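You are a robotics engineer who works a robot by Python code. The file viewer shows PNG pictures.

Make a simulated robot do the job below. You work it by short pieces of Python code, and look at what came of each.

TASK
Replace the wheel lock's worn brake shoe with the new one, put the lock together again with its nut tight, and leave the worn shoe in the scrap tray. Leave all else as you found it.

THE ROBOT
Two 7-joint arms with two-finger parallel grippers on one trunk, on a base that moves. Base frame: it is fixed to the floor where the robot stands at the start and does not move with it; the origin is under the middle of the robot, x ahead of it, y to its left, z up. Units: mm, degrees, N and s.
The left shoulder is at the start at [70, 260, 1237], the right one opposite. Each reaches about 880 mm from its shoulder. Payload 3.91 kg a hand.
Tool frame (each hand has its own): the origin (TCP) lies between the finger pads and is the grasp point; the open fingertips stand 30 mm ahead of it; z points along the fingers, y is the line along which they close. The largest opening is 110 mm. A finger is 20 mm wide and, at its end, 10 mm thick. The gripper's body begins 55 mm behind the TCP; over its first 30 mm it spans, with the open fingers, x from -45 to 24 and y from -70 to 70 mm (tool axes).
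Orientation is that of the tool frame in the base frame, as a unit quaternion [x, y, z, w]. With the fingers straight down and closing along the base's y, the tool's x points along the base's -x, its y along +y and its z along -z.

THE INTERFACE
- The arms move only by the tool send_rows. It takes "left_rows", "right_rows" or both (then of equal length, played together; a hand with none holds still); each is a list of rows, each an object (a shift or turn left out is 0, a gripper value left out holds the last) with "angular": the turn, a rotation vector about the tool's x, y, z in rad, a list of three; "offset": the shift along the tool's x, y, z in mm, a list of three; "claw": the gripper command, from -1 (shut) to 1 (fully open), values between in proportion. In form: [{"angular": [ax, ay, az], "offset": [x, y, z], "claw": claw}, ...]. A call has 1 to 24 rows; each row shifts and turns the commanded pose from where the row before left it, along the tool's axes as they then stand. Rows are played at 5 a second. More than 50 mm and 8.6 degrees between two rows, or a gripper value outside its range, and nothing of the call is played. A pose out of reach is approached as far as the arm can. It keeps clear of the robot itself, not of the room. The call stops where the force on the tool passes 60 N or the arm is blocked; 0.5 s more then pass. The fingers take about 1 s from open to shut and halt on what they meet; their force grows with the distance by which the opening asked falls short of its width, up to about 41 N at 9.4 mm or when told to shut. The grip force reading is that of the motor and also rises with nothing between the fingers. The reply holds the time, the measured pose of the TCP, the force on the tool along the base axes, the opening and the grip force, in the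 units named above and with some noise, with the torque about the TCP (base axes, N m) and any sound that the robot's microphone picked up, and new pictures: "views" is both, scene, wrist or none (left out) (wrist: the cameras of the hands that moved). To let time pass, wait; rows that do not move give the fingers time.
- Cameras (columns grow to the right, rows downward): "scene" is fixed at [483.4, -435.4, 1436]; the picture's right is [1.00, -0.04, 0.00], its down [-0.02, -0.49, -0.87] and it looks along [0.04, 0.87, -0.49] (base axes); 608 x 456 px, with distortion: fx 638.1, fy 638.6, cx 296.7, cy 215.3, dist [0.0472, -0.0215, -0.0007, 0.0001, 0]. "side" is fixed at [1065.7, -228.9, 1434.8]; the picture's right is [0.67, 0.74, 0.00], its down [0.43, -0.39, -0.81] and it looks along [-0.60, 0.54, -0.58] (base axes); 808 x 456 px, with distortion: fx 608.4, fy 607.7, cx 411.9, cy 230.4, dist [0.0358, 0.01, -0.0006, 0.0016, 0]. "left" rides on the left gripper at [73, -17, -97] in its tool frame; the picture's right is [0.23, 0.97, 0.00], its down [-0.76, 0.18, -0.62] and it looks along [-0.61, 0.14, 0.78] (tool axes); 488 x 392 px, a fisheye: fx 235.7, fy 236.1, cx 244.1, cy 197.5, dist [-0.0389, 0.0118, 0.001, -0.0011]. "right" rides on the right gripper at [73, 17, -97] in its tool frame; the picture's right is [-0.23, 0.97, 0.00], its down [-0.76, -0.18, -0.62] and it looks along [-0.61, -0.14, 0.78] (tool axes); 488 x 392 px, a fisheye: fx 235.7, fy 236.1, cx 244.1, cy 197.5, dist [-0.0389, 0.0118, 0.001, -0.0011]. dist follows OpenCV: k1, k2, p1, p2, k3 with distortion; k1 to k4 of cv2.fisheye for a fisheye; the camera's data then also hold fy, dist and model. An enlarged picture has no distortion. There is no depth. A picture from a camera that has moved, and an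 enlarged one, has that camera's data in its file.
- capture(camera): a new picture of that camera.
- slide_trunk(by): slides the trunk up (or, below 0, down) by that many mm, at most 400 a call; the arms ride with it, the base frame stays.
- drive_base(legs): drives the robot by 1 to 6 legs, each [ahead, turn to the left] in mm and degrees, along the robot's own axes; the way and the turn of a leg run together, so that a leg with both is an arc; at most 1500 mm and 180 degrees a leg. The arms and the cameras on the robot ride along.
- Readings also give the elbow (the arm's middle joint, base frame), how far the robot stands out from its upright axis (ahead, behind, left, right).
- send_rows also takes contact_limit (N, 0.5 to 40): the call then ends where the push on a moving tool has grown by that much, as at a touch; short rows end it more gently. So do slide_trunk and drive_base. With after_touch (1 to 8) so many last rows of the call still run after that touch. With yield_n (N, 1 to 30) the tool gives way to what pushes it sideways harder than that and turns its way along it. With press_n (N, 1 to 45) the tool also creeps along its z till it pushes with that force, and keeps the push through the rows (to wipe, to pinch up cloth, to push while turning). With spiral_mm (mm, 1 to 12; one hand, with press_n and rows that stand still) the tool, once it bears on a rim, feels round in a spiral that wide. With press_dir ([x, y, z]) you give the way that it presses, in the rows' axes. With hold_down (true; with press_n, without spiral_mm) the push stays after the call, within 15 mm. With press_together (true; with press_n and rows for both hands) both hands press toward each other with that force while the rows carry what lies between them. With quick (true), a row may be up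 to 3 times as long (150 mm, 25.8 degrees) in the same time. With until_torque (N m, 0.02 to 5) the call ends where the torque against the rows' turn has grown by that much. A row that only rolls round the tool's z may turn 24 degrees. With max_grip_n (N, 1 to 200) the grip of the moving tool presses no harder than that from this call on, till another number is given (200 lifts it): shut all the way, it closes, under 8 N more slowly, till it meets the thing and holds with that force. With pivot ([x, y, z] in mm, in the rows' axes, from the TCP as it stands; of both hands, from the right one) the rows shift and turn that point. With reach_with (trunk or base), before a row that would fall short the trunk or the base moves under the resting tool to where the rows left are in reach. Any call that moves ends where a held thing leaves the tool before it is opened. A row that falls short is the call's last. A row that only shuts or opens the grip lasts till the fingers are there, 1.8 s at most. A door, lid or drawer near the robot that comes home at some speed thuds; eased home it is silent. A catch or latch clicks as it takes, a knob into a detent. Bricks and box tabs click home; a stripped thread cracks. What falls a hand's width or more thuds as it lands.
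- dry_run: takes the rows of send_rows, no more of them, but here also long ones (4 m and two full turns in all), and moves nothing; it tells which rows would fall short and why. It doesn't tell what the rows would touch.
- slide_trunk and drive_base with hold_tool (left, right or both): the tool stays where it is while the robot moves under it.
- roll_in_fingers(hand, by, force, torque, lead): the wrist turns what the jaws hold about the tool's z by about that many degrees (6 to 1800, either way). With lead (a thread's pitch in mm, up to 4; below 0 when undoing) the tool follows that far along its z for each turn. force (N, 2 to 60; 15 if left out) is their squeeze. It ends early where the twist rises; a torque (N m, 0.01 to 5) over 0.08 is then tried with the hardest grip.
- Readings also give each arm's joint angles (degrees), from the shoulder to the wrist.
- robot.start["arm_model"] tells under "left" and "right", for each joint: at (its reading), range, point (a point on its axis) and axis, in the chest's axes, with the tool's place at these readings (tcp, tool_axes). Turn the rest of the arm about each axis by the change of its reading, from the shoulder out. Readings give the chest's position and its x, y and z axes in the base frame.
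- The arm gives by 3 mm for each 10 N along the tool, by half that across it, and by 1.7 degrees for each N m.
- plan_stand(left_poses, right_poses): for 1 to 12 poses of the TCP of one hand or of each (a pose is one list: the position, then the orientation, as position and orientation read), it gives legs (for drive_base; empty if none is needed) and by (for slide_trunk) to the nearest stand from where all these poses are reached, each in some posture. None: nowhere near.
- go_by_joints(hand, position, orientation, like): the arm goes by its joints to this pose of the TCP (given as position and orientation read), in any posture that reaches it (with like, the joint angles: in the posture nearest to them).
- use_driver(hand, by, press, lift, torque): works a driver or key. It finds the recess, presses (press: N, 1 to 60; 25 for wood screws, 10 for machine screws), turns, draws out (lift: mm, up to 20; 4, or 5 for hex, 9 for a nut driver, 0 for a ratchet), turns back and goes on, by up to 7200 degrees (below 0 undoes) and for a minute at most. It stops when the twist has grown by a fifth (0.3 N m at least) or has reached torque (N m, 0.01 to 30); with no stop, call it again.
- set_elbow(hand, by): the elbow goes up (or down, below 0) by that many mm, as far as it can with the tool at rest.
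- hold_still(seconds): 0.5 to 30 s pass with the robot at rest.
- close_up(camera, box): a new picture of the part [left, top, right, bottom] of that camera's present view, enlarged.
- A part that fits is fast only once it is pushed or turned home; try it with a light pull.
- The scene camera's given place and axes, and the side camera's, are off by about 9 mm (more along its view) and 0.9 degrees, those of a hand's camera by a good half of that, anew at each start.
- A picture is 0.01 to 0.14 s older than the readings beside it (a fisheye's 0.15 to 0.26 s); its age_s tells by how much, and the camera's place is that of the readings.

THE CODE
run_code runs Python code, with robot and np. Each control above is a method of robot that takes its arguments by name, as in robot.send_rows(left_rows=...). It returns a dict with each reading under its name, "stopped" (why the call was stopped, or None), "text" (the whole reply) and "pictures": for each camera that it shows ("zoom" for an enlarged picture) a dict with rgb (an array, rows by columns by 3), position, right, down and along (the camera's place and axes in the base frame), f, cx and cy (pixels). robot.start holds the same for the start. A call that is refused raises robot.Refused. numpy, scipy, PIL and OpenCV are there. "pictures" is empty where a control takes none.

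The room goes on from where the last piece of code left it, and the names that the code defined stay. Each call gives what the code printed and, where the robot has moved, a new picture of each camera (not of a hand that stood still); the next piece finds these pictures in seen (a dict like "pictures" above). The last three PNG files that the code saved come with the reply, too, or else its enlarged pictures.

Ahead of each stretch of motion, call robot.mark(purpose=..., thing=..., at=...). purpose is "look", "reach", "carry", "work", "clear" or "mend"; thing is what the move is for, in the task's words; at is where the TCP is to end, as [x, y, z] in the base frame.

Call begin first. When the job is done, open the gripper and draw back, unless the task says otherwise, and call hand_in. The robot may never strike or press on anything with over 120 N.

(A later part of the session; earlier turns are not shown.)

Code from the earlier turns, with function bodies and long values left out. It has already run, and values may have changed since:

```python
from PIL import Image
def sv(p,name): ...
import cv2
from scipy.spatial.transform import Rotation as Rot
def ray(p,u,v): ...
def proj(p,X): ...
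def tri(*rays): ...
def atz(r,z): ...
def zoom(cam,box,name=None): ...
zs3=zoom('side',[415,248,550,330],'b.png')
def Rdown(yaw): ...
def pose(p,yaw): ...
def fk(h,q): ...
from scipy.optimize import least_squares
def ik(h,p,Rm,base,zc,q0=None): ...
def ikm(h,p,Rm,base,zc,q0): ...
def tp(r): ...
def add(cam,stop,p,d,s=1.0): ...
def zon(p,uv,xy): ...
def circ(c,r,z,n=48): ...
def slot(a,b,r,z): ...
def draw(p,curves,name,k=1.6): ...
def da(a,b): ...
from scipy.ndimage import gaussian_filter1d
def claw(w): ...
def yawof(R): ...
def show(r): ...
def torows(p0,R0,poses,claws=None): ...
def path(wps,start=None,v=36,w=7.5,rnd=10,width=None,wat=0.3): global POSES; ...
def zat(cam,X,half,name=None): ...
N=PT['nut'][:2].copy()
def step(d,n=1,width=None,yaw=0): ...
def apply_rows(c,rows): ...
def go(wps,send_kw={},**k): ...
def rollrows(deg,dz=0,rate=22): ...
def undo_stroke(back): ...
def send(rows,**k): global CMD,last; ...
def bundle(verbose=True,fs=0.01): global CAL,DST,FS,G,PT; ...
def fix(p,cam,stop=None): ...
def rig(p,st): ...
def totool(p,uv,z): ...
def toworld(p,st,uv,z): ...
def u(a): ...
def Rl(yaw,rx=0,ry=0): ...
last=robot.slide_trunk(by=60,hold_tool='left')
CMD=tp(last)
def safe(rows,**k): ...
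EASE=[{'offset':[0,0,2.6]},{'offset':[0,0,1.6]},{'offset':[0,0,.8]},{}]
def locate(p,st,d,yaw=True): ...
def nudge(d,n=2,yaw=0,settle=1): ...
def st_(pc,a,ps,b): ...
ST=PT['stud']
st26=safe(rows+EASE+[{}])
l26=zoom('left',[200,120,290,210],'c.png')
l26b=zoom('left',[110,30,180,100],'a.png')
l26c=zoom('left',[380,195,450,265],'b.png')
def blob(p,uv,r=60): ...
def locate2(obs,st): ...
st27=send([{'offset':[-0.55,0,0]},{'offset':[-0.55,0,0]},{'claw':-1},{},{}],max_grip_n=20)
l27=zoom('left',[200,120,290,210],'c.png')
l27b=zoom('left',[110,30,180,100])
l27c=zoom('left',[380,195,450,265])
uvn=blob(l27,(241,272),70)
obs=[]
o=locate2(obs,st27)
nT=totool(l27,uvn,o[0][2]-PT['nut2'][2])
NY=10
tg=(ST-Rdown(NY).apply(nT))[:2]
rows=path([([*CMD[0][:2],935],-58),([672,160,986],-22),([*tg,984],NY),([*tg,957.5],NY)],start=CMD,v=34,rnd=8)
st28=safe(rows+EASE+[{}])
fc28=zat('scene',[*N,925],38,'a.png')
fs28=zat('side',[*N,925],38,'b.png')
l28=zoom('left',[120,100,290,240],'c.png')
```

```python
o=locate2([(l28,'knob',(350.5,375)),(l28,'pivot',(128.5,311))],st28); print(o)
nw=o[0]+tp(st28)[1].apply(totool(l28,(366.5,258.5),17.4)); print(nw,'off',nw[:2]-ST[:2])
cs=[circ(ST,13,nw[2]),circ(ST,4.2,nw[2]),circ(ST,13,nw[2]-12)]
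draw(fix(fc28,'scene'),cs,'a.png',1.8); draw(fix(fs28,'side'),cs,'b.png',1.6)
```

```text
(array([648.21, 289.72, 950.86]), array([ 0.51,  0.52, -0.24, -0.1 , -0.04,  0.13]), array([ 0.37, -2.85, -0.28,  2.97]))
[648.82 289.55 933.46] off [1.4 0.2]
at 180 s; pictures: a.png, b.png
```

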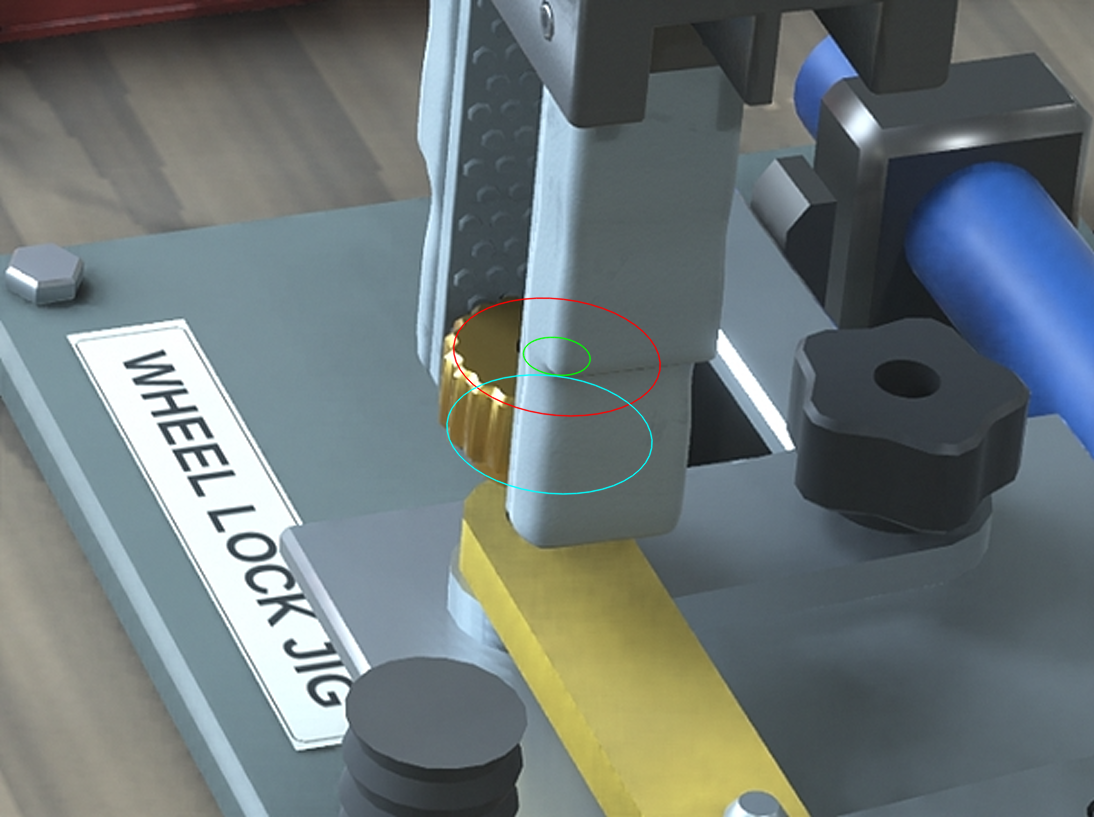

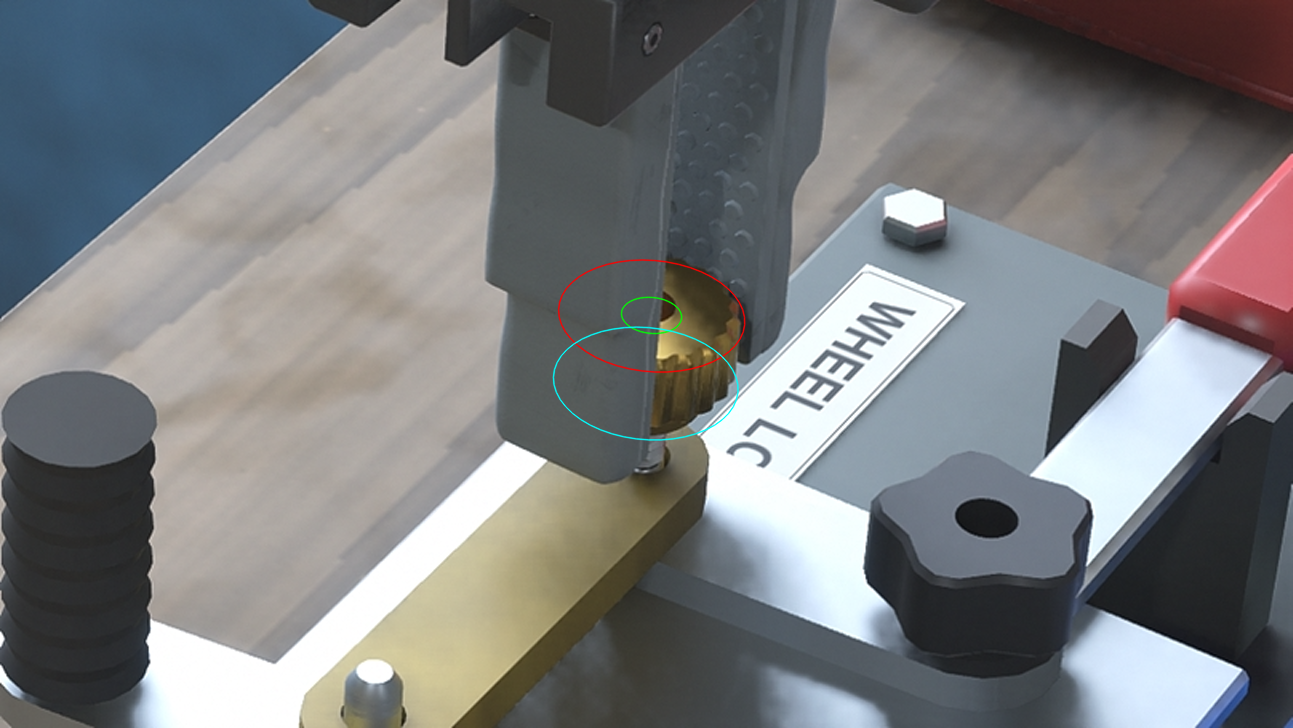

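```python
l28a=zoom('left',[112,120,192,200],'a.png'); l28b=zoom('left',[203,150,283,230],'b.png'); l28c=zoom('left',[345,100,425,180],'c.png')
for p_,k in ((l28a,'pivot'),(l28a,'spin'),(l28b,'knob'),(l28c,'bolt2')): print(k,proj(fix(rig(p_,st28),'left'),PT[k])[0])
print(proj(fix(rig(l28b,(np.zeros(3),Rot.identity())),'left'),nT))
```

```text
pivot [284.53 428.52]
spin [192.95 141.84]
knob [216.65 398.85]
bolt2 [205.01 267.54]
[[252.36 118.17]]
at 180 s; pictures: a.png, b.png, c.png
```

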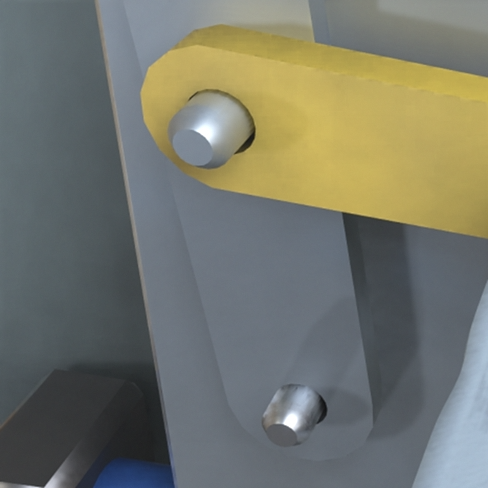

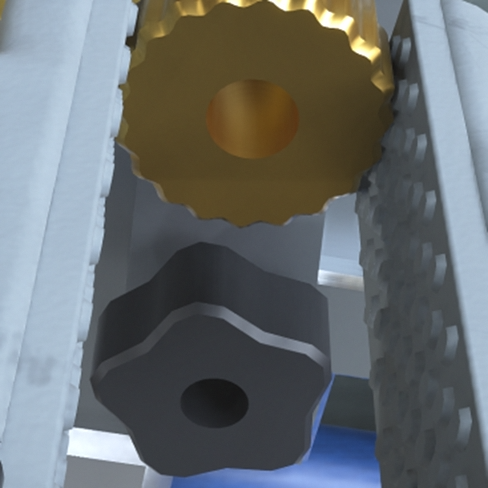

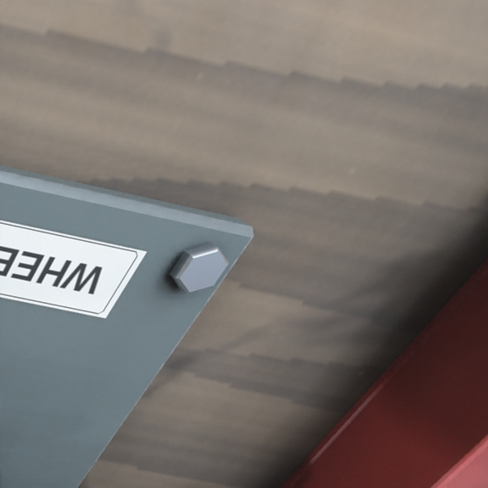

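```python
o=locate2([(l28b,'knob',(214.5,403)),(l28a,'pivot',(280.5,435)),(l28a,'spin',(191.5,147)),(l28c,'bolt2',(203,271))],st28); print(o)
nw=o[0]+tp(st28)[1].apply(nT); print(nw,'off',nw[:2]-ST[:2])
```

```text
(array([647.16, 289.2 , 950.69]), array([-0.54,  0.  , -0.41,  0.06,  0.09,  0.04]), array([-0.23,  1.44,  1.78, -1.9 , -1.  ,  0.22, -0.24, -0.49]))
[647.61 289.01 933.27] off [ 0.19 -0.34]
at 180 s; pictures: none, as the robot has not moved
```

```python
st29=send(nudge([0.3,0.3,-1.0],1,settle=0)+[{'offset':[0,0,0.9]}]*8,contact_limit=4)
fc29=zat('scene',[*N,925],38,'a.png'); fs29=zat('side',[*N,925],38,'b.png'); l29=zoom('left',[203,150,283,230],'c.png')
```

```text
t 181.7 p [648.5 288.4 946.9] ypr [ 9.76 -0.1  -0.12] F [-0.6, 0.0, 0.4] T [-0.01, 0.0, 0.0] w 25.1 g 20.0 q [92.5, 76.1, -113.7, 111.0, -69.7, -6.9, 157.6] stop stopped in row 9 (left hand): the force on the tool changed by as much as was asked; the commanded pose now lies on the row's line, as far along as the tool got
    ["left joints allow a turn about the tool's z of: [330.0, -10.0]", "stopped in row 9 (left hand): the force on the tool changed by as much as was asked; the commanded pose now lies on the row's line, as far along as the tool got"]
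    err [ 1.22 -1.4  -0.01] chest [92.6, -20.5, 1303.6]
at 182 s; pictures: scene, left, side, a.png, b.png, c.png
```

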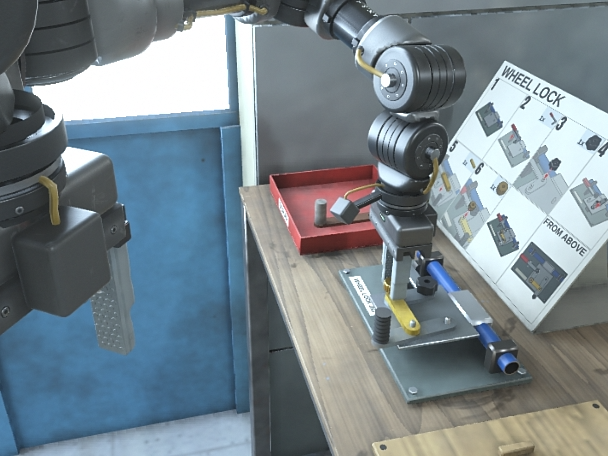

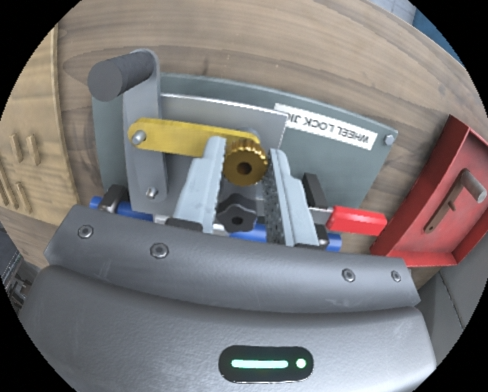

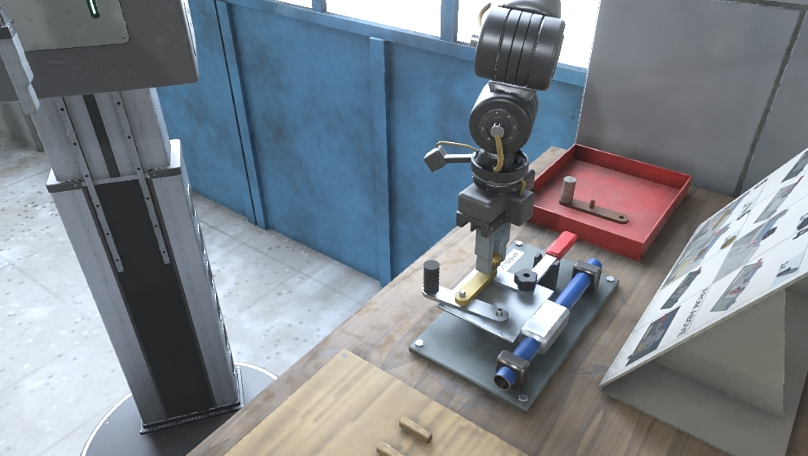

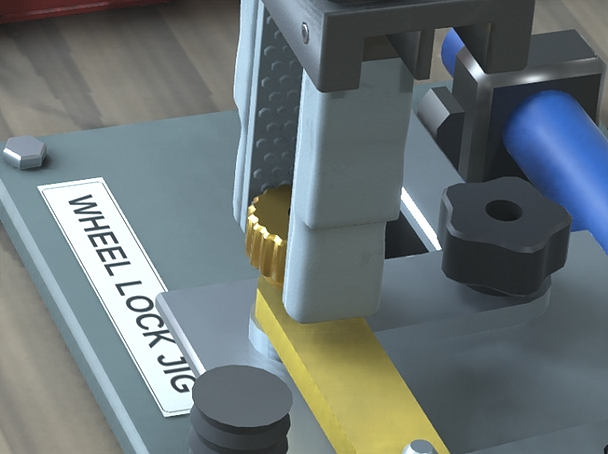

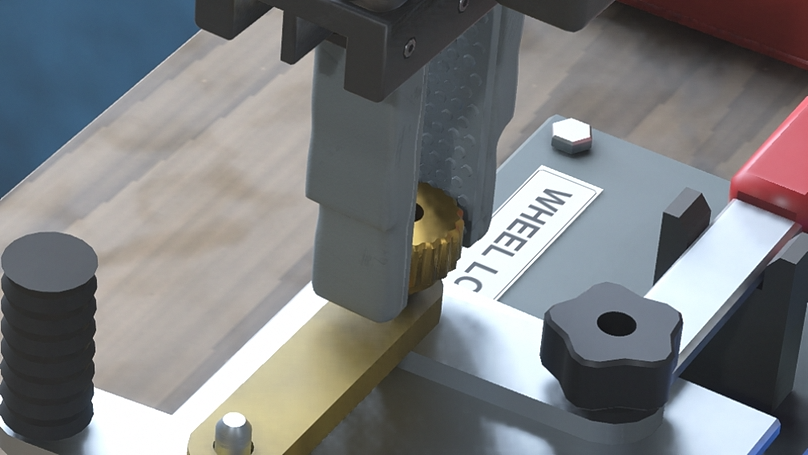

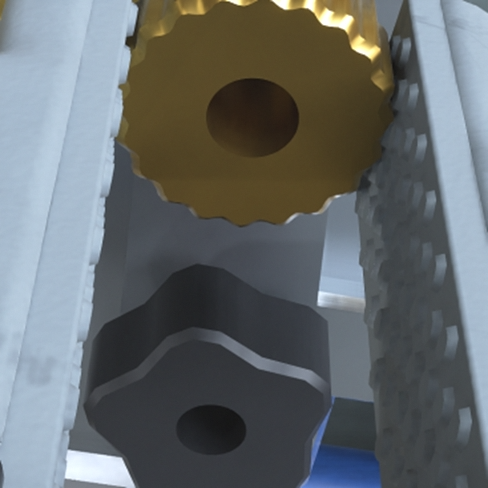

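```python
robot.mark(purpose='work',thing='nut',at=[*map(float,N),942])
rr=rollrows(312,312/360*1.25,rate=18); rr[0]['offset'][2]+=0.8; rr[1]['offset'][2]+=0.6; print(len(rr))
st30=send(rr,until_torque=0.2)
fc30=zat('scene',[*N,925],38,'a.png'); fs30=zat('side',[*N,925],38,'b.png'); l30=zoom('left',[200,120,290,210],'c.png')
```

```text
19
t 185.9 p [647.  289.8 944. ] ypr [57.74  0.1   0.06] F [-1.8, 1.3, 3.2] T [0.01, 0.05, 0.02] w 25.1 g 19.6 q [97.8, 75.2, -121.2, 110.7, -67.0, -6.0, -154.3] stop None
    ["left joints allow a turn about the tool's z of: [20.0, -320.0]"]
    err [-0.28 -0.   -0.43] chest [92.4, -20.7, 1303.5]
at 186 s; pictures: scene, left, side, a.png, b.png, c.png
```

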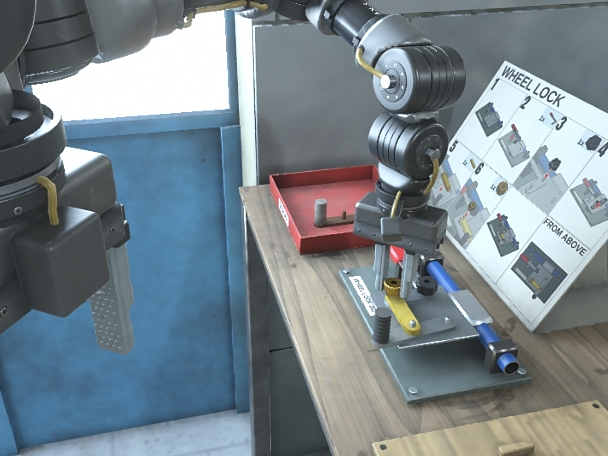

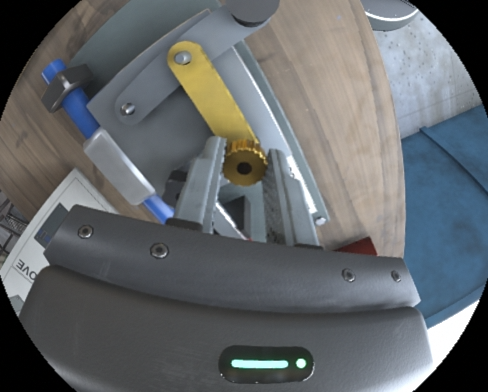

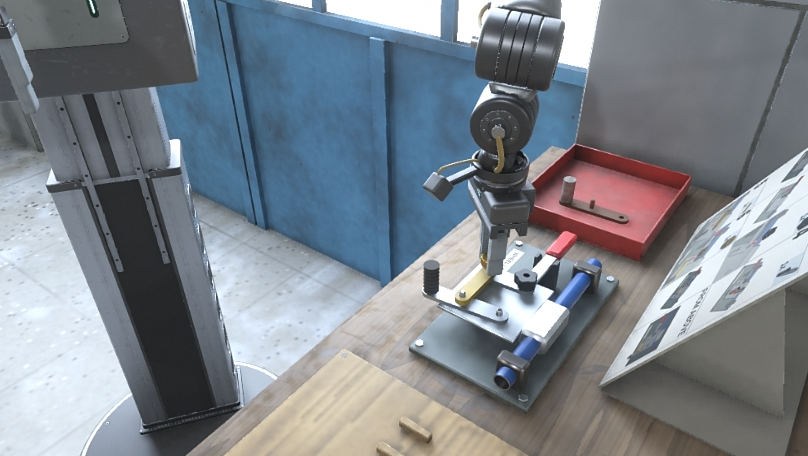

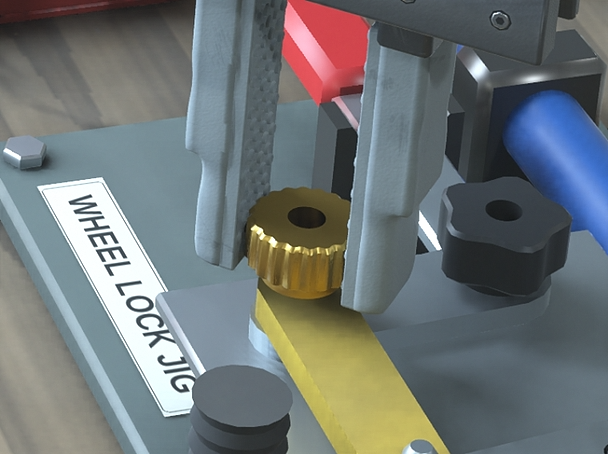

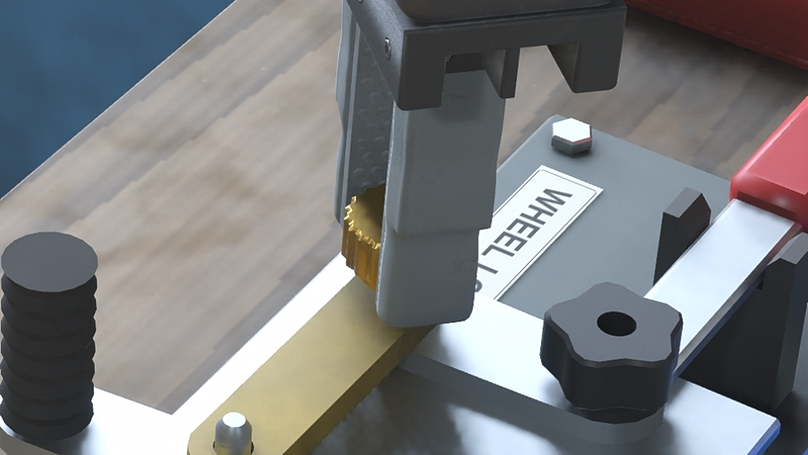

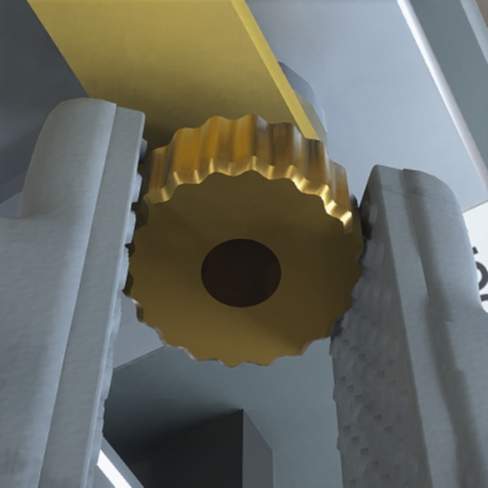

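```python
r_=send([{'offset':[0,0,-1.4]}]*2)
assert r_['left_wrist_force'][2]<-2.5,'not caught'
def on_stroke(back,tq=0.2,rate=20):
    b=rollrows(-312,back)
    send([{'claw':claw(35)}]+b+[{'claw':-1}])
    assert not last['stopped'] and last['left_gripper_width']>23
    return send(rollrows(312,312/360*1.25,rate=rate),until_torque=tq)
r_=on_stroke(1.8); zat('scene',[*N,925],38,'a.png')
if not r_['stopped']: r_=on_stroke(0)
zat('scene',[*N,925],38,'b.png'); zat('side',[*N,925],38,'c.png')
```

```text
t 186.5 p [647.  289.9 944. ] ypr [57.54  0.3   0.17] F [-0.8, -0.5, -1.5] T [-0.02, -0.01, -0.02] w 25.1 g 19.6 q [97.8, 75.2, -121.1, 110.8, -67.2, -6.0, -154.3] stop None
    ["left joints allow a turn about the tool's z of: [20.0, -320.0]"]
    err [-0.28  0.1  -3.23] chest [93.2, -19.4, 1302.8]
Traceback (most recent call last):
  File "code64", line 3, in <module>
    assert r_['left_wrist_force'][2]<-2.5,'not caught'
           ^^^^^^^^^^^^^^^^^^^^^^^^^^^^^^
AssertionError: not caught
at 187 s; pictures: scene, side
```

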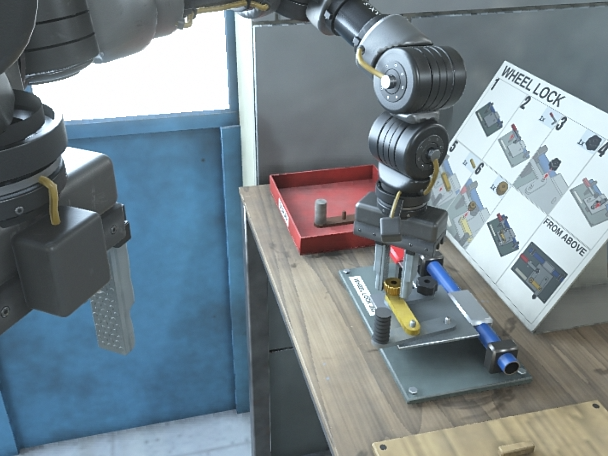

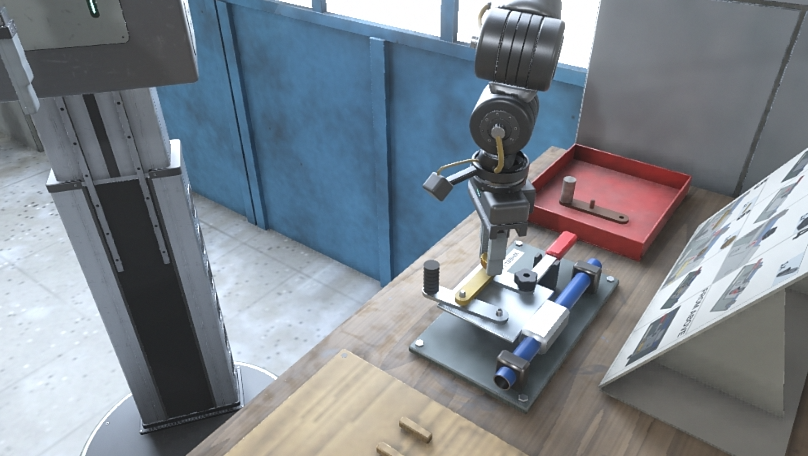

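```python
r_=send([{'offset':[0,0,-1.3]},{}])
assert r_['left_wrist_force'][2]<-2.5,'not caught'
def on_stroke(back,tq=0.2,rate=20):
    b=rollrows(-312,back)
    send([{'claw':claw(35)}]+b+[{'claw':-1}])
    assert not last['stopped'] and last['left_gripper_width']>23
    return send(rollrows(312,312/360*1.25,rate=rate),until_torque=tq)
r_=on_stroke(2.6); zat('scene',[*N,925],38,'a.png')
if not r_['stopped']: r_=on_stroke(0)
zat('scene',[*N,925],38,'b.png'); zat('side',[*N,925],38,'c.png')
```

```text
t 187.0 p [647.  289.9 944. ] ypr [57.64  0.36  0.07] F [-1.9, -3.0, -7.1] T [-0.07, -0.03, -0.04] w 25.1 g 19.6 q [97.8, 75.3, -121.0, 111.0, -67.3, -6.0, -154.1] stop None
    ["left joints allow a turn about the tool's z of: [20.0, -320.0]"]
    err [-0.28  0.1  -4.53] chest [95.2, -20.0, 1304.1]
t 193.1 p [647.  289.6 943.5] ypr [ 9.64 -0.22 -0.13] F [-0.9, 0.0, 1.8] T [-0.01, -0.06, 0.0] w 25.4 g 17.5 q [86.8, 76.4, -107.0, 110.6, -71.2, -7.8, 157.1] stop None
    ["left joints allow a turn about the tool's z of: [330.0, -10.0]"]
    err [-0.28 -0.2  -2.43] chest [93.5, -19.2, 1304.5]
t 197.0 p [648.1 289.8 942.3] ypr [57.64  0.05  0.16] F [0.4, 0.8, 0.9] T [-0.04, -0.02, 0.02] w 25.4 g 17.2 q [95.9, 75.3, -119.0, 110.7, -67.6, -6.5, -154.3] stop None
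    ["left joints allow a turn about the tool's z of: [20.0, -320.0]"]
    err [ 0.82 -0.   -2.54] chest [93.6, -19.2, 1304.4]
t 202.0 p [648.  289.6 941.8] ypr [10.1  0.   0. ] F [0.0, -0.9, 0.4] T [0.02, 0.06, -0.02] w 25.2 g 16.7 q [89.8, 76.1, -111.0, 110.5, -70.0, -7.2, 157.5] stop None
    ["left joints allow a turn about the tool's z of: [330.0, -10.0]"]
    err [ 0.72 -0.2  -3.04] chest [93.8, -20.5, 1303.2]
t 206.1 p [647.9 288.9 940.6] ypr [57.9   0.15  0.21] F [-0.5, 0.0, 1.6] T [0.03, 0.01, 0.05] w 25.2 g 16.7 q [95.9, 75.2, -119.4, 110.5, -67.1, -6.4, -154.3] stop None
    ["left joints allow a turn about the tool's z of: [20.0, -320.0]"]
    err [ 0.62 -0.9  -3.16] chest [93.6, -19.6, 1304.6]
at 206 s; pictures: scene, left, side, a.png, b.png, c.png
```

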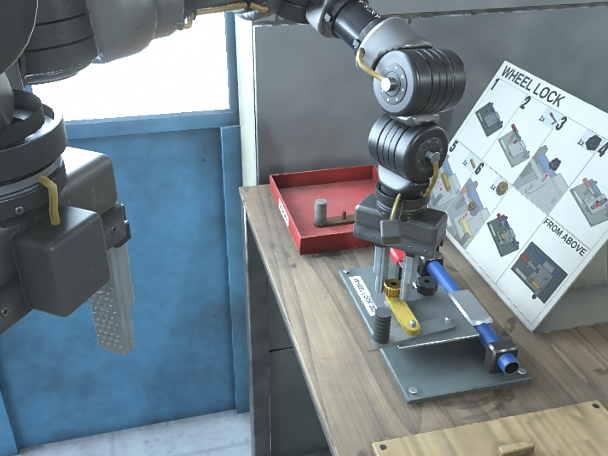

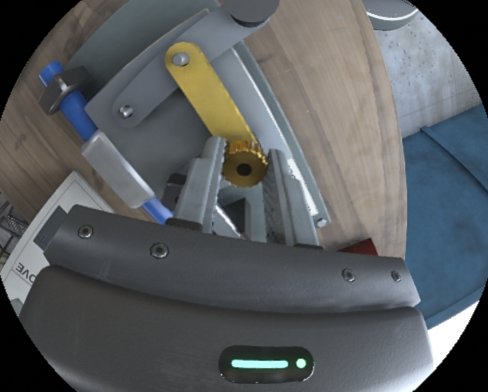

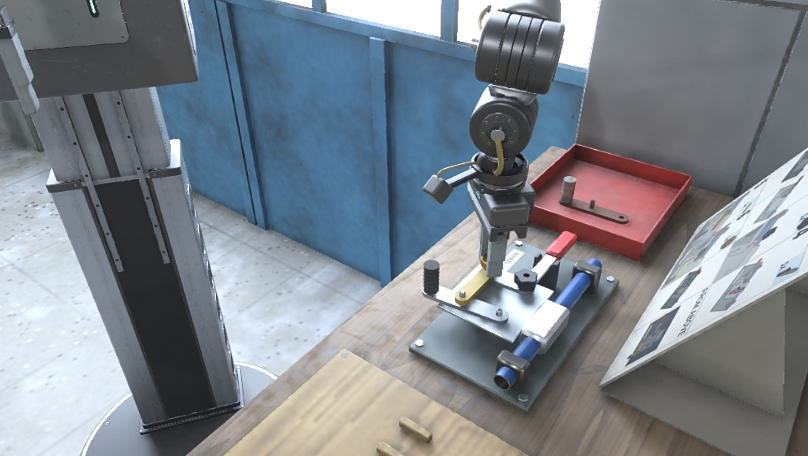

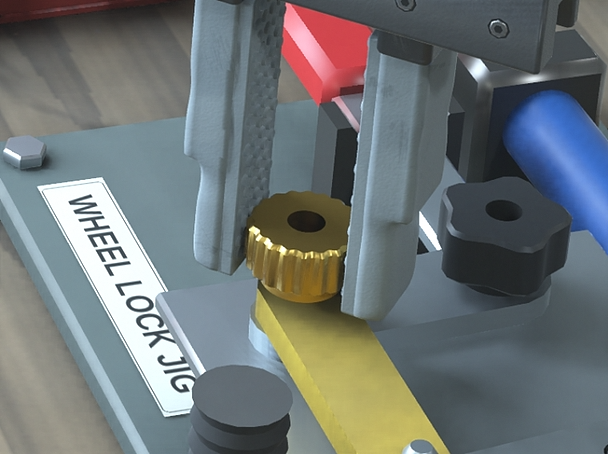

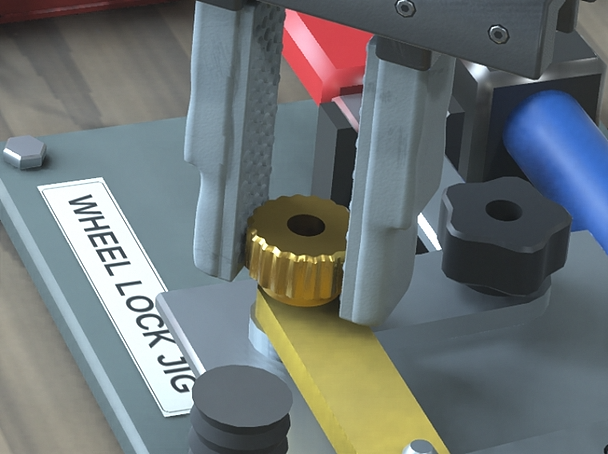

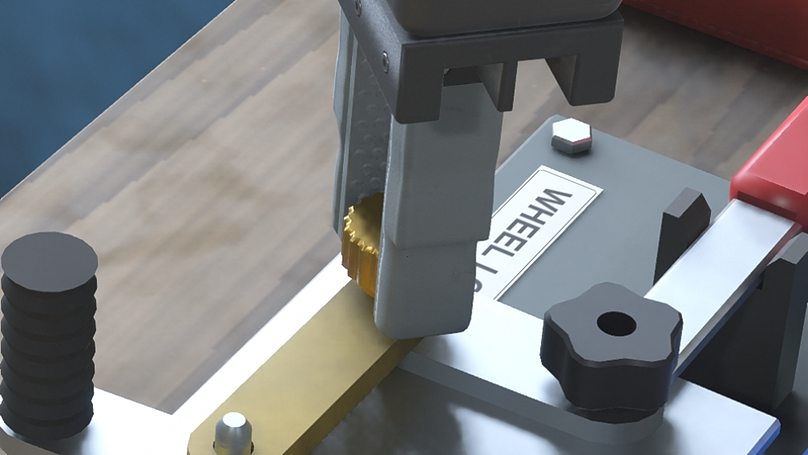

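```python
r_=on_stroke(-0.6); zat('scene',[*N,925],38,'a.png')
if not r_['stopped']:
    send([{'claw':claw(35)}]+rollrows(-300,-0.5)+[{'claw':-1}])
    r_=send(rollrows(240,0.6,rate=11),until_torque=0.2)
zat('scene',[*N,925],38,'b.png'); zat('side',[*N,925],38,'c.png')
```

```text
t 211.0 p [647.2 289.  939.3] ypr [10.21 -0.09 -0.24] F [2.8, -0.9, -0.1] T [0.02, -0.05, 0.02] w 25.5 g 18.7 q [85.8, 76.5, -106.4, 110.6, -70.8, -8.0, 157.4] stop None
    ["left joints allow a turn about the tool's z of: [330.0, -10.0]"]
    err [-0.08 -0.8  -5.06] chest [94.0, -19.0, 1304.3]
t 215.0 p [648.4 290.1 940.5] ypr [57.9   0.37 -0.19] F [-1.6, -0.4, -0.4] T [-0.01, 0.01, 0.04] w 25.3 g 17.9 q [95.3, 75.4, -119.1, 110.4, -66.7, -6.6, -154.6] stop None
    ["left joints allow a turn about the tool's z of: [20.0, -320.0]"]
    err [ 1.12  0.3  -2.78] chest [93.5, -19.6, 1303.8]
t 220.0 p [648.8 290.2 938.6] ypr [-1.95 -0.12 -0.34] F [2.1, -0.9, -0.4] T [0.01, -0.02, -0.01] w 25.5 g 18.3 q [88.6, 76.1, -110.0, 110.4, -69.8, -7.6, 145.3] stop None
    ["left joints allow a turn about the tool's z of: [320.0, -20.0]"]
    err [ 1.52  0.4  -5.18] chest [94.6, -19.8, 1303.7]
t 225.0 p [647.5 288.9 938.6] ypr [142.3    0.25   0.03] F [1.5, 1.4, 0.3] T [0.07, -0.03, -0.18] w 25.3 g 16.9 q [94.1, 75.5, -117.5, 110.6, -67.3, -7.0, -69.9] stop stopped in row 22 (left hand): the torque grew by the amount asked; the commanded pose is now the measured one
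    ["left joints allow a turn about the tool's z of: [100.0, -240.0]", 'stopped in row 22 (left hand): the torque grew by the amount asked; the commanded pose is now the measured one']
    err [ 0.22 -0.9  -4.64] chest [93.7, -20.3, 1302.9]
at 225 s; pictures: scene, left, side, a.png, b.png, c.png
```

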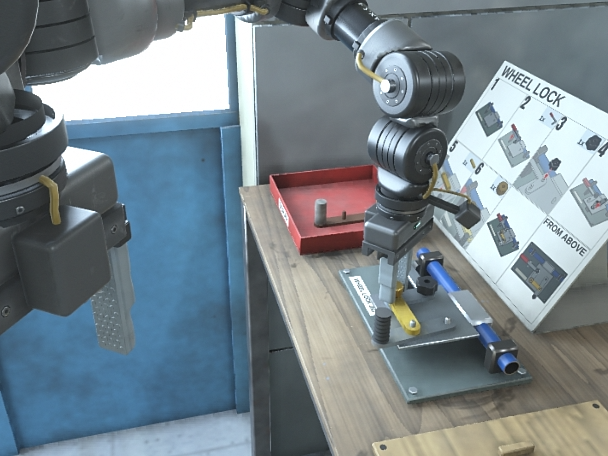

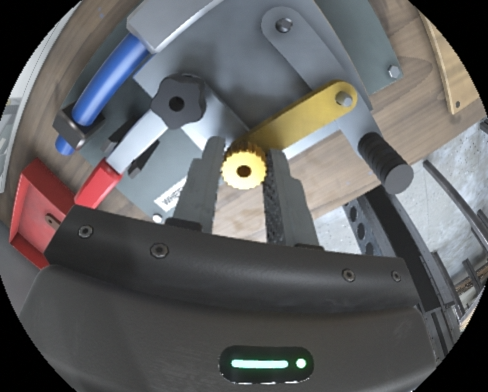

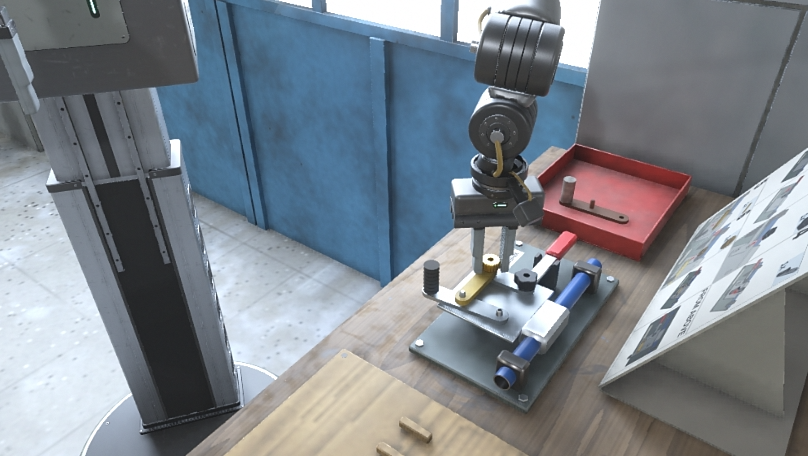

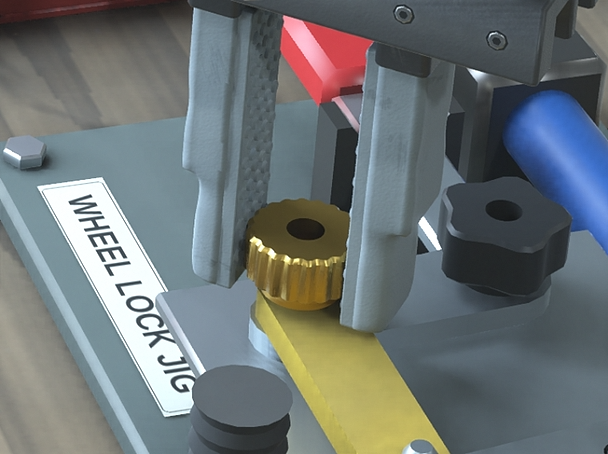

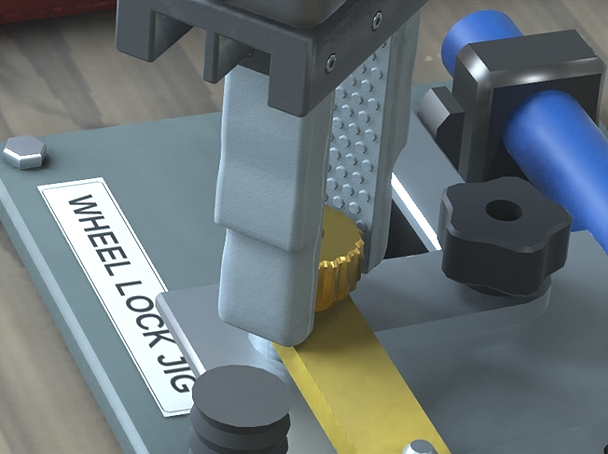

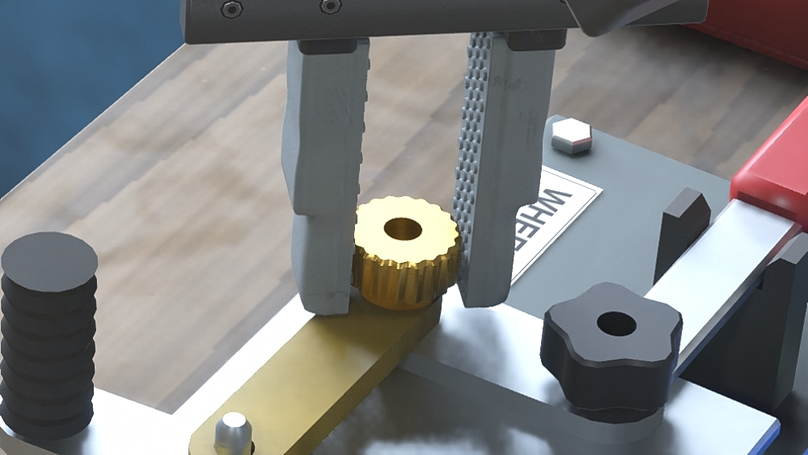

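```python
CMD=tp(last)
la=zoom('left',[200,120,290,210],'a.png'); sa=zat('side',[*N,925],38)
send([{'claw':-1,'angular':[0,0,float(np.radians(1.2))]}],max_grip_n=35)
for i in range(8):
    if last['left_ft_torque'][2]>=0.45: break
    send([{'angular':[0,0,float(np.radians(1.5))]}])
lb=zoom('left',[200,120,290,210],'b.png'); sb=zat('side',[*N,925],38,'c.png')
```

```text
t 225.5 p [647.5 288.9 938.6] ypr [142.19   0.29   0.14] F [1.6, -0.1, -0.4] T [0.02, -0.03, 0.12] w 24.4 g 31.7 q [94.1, 75.5, -117.4, 110.6, -67.3, -7.1, -70.1] stop None
    ["left joints allow a turn about the tool's z of: [100.0, -240.0]"]
    err [0. 0. 0.] chest [93.7, -20.5, 1302.8]
t 226.1 p [647.5 288.9 938.6] ypr [140.48  -0.03   0.25] F [2.4, -0.4, 1.0] T [0.05, -0.03, 0.32] w 24.4 g 31.5 q [94.1, 75.3, -117.4, 110.3, -67.6, -6.7, -71.7] stop None
    ["left joints allow a turn about the tool's z of: [100.0, -240.0]"]
    err [0. 0. 0.] chest [93.8, -20.5, 1302.8]
t 226.7 p [647.5 288.9 938.6] ypr [139.4   -0.03   0.25] F [0.9, -0.5, 0.7] T [-0.04, 0.01, 0.28] w 24.4 g 32.2 q [94.0, 75.2, -117.4, 110.2, -67.6, -6.7, -73.1] stop None
    ["left joints allow a turn about the tool's z of: [100.0, -240.0]"]
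    err [0. 0. 0.] chest [93.2, -20.6, 1302.8]
t 227.1 p [647.5 288.9 938.6] ypr [137.8   -0.28   0.23] F [0.6, -0.5, 0.2] T [0.04, -0.01, 0.3] w 24.4 g 31.7 q [94.0, 75.2, -117.4, 110.2, -67.6, -6.7, -74.5] stop None
    ["left joints allow a turn about the tool's z of: [90.0, -240.0]"]
    err [0. 0. 0.] chest [93.3, -20.5, 1302.8]
t 227.5 p [647.5 288.8 938.6] ypr [136.31  -0.17   0.19] F [-0.7, -1.0, -0.6] T [0.01, 0.0, 0.34] w 24.4 g 31.6 q [94.0, 75.2, -117.4, 110.2, -67.6, -6.7, -75.9] stop None
    ["left joints allow a turn about the tool's z of: [90.0, -250.0]"]
    err [ 0.  -0.1  0. ] chest [93.3, -20.5, 1302.8]
t 227.9 p [647.6 288.8 938.6] ypr [134.97  -0.17   0.19] F [-0.8, -1.6, 0.8] T [0.02, 0.03, 0.4] w 24.4 g 31.5 q [94.0, 75.2, -117.3, 110.2, -67.7, -6.7, -77.3] stop None
    ["left joints allow a turn about the tool's z of: [90.0, -250.0]"]
    err [ 0.1 -0.1  0. ] chest [93.3, -20.5, 1302.8]
t 228.4 p [647.7 288.7 938.6] ypr [133.23  -0.16   0.2 ] F [0.2, -0.6, 0.3] T [-0.01, -0.03, 0.4] w 24.4 g 32.2 q [94.0, 75.1, -117.3, 110.2, -67.7, -6.7, -79.0] stop None
    ["left joints allow a turn about the tool's z of: [90.0, -250.0]"]
    err [ 0.2 -0.2  0. ] chest [93.3, -20.5, 1302.8]
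t 228.8 p [647.7 288.6 938.6] ypr [131.95  -0.16   0.2 ] F [0.6, -0.9, 0.1] T [0.02, 0.09, 0.39] w 24.4 g 31.6 q [94.0, 75.1, -117.3, 110.2, -67.7, -6.7, -80.3] stop None
    ["left joints allow a turn about the tool's z of: [90.0, -250.0]"]
    err [ 0.2 -0.3  0. ] chest [93.3, -20.5, 1302.8]
t 229.2 p [647.7 288.6 938.6] ypr [130.61  -0.26   0.25] F [-0.4, -0.9, -0.4] T [0.03, 0.01, 0.42] w 24.5 g 31.8 q [93.9, 75.1, -117.3, 110.2, -67.7, -6.7, -81.6] stop None
    ["left joints allow a turn about the tool's z of: [90.0, -250.0]"]
    err [ 0.2 -0.3  0. ] chest [93.2, -20.5, 1302.8]
at 229 s; pictures: scene, left, side, a.png, b.png, c.png
```

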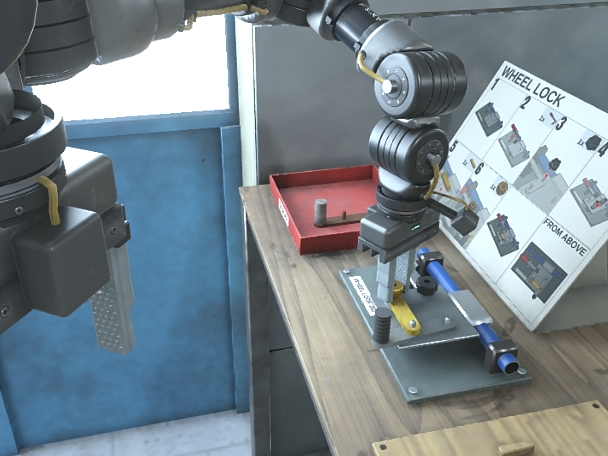

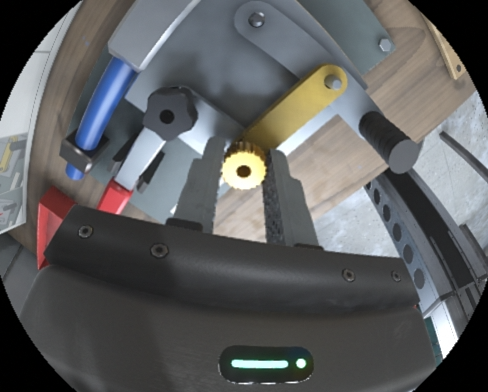

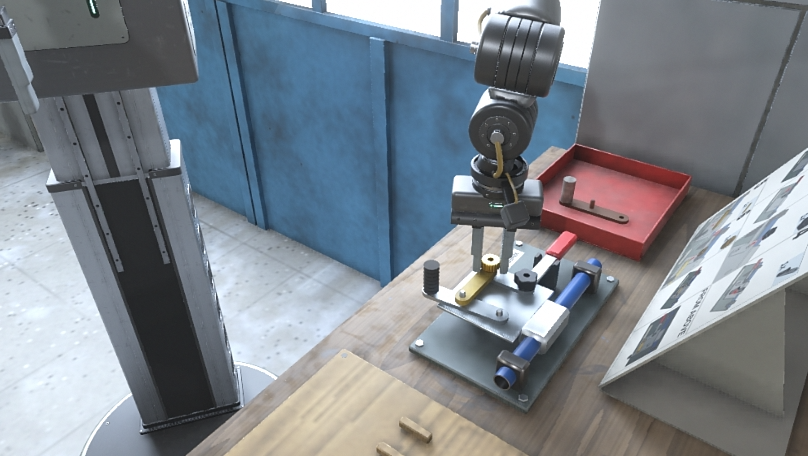

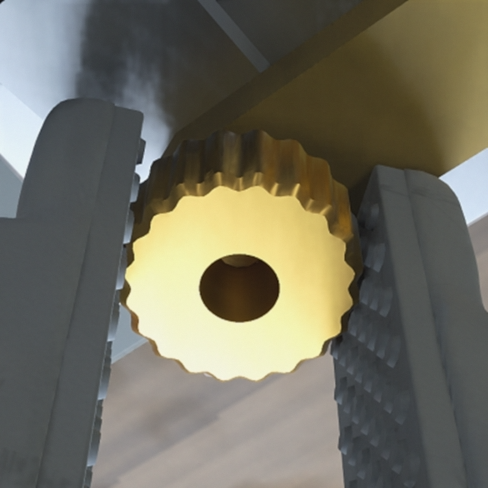

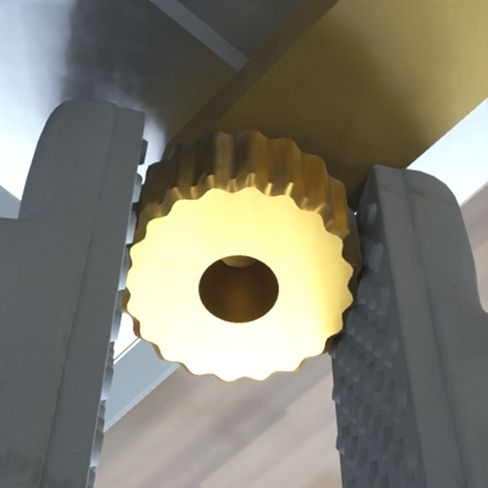

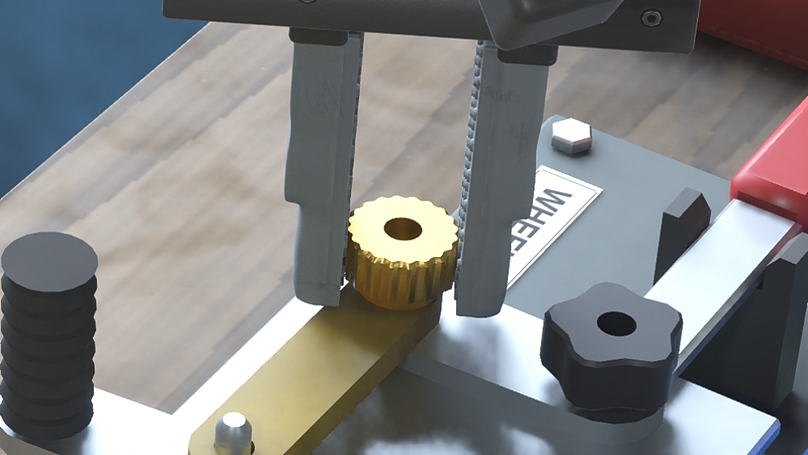

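```python
zsE=zoom('side',[415,248,550,330]); zcE=zoom('scene',[362,270,472,352])
def crop(p,b,k=5): return cv2.resize(p['rgb'][b[1]:b[3],b[0]:b[2]],None,fx=k,fy=k,interpolation=cv2.INTER_CUBIC)
Image.fromarray(np.hstack([crop(zs3,(385,22,515,150)),crop(zsE,(385,22,515,150))])).save('a.png')
from scipy.ndimage import map_coordinates
def holefit(p,c,a,b):
    g=gaussian_filter1d(gaussian_filter1d(p['rgb'][...,1].astype(float),.6,0),.6,1); P=[]
    for t in np.linspace(0,2*np.pi,90,endpoint=False):
        s=np.linspace(.7,1.35,131); x=c[0]+a*s*np.cos(t); y=c[1]+b*s*np.sin(t); v=map_coordinates(g,[y,x],order=1)
        th=(v[:10].mean()+v[-10:].mean())/2; i=np.argmax(v>th); P.append((x[i],y[i]))
    return cv2.fitEllipse(np.array(P,np.float32))
print(holefit(zs3,(449.5,62),17.5,10.5)); print(holefit(zsE,(449.5,62),17.5,10.5))
print(holefit(zs3,(647.5,150),17.5,11)); print(holefit(zsE,(647.5,150),17.5,11))
```

```text
((449.6622619628906, 62.290855407714844), (21.438440322875977, 35.543697357177734), 95.68324279785156)
((449.7066955566406, 62.1983757019043), (21.443893432617188, 35.60900115966797), 95.2884521484375)
((647.8219604492188, 150.1956024169922), (22.515213012695312, 36.859153747558594), 98.5594253540039)
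((647.8516845703125, 150.1874237060547), (22.49677848815918, 36.84332275390625), 98.54344940185547)
at 229 s; pictures: a.png
```

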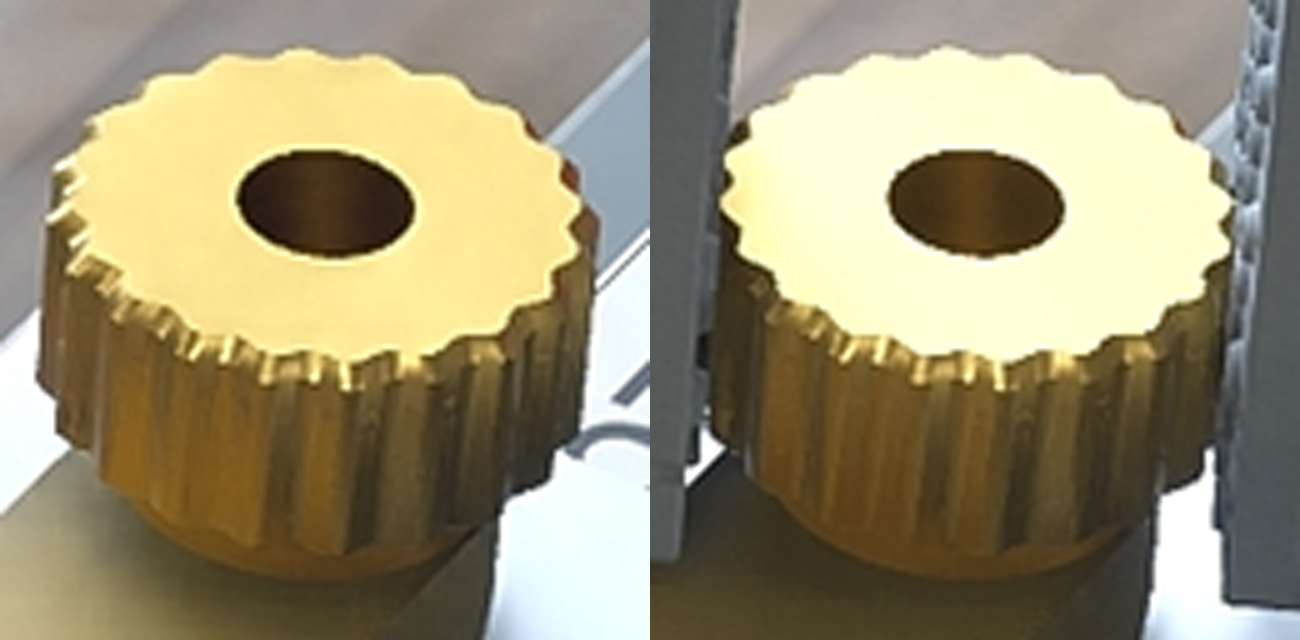

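```python
send([{'claw':-1}]+[{'angular':[0,0,float(np.radians(1.5))]}]*4,max_grip_n=200)
zsF=zoom('side',[415,248,550,330],'a.png'); print(holefit(zsF,(449.5,62),17.5,10.5))
```

```text
t 230.4 p [647.7 288.5 938.6] ypr [124.31   0.21   0.41] F [-1.0, -2.0, 0.2] T [0.09, -0.1, 0.43] w 24.4 g 41.2 q [93.8, 75.3, -117.1, 110.1, -67.5, -6.6, -88.2] stop None
    ["left joints allow a turn about the tool's z of: [80.0, -260.0]"]
    err [ 0.2 -0.4  0. ] chest [93.1, -19.2, 1302.5]
((449.75787353515625, 62.17912673950195), (21.451017379760742, 35.55965042114258), 95.41803741455078)
at 230 s; pictures: scene, left, side, a.png
```

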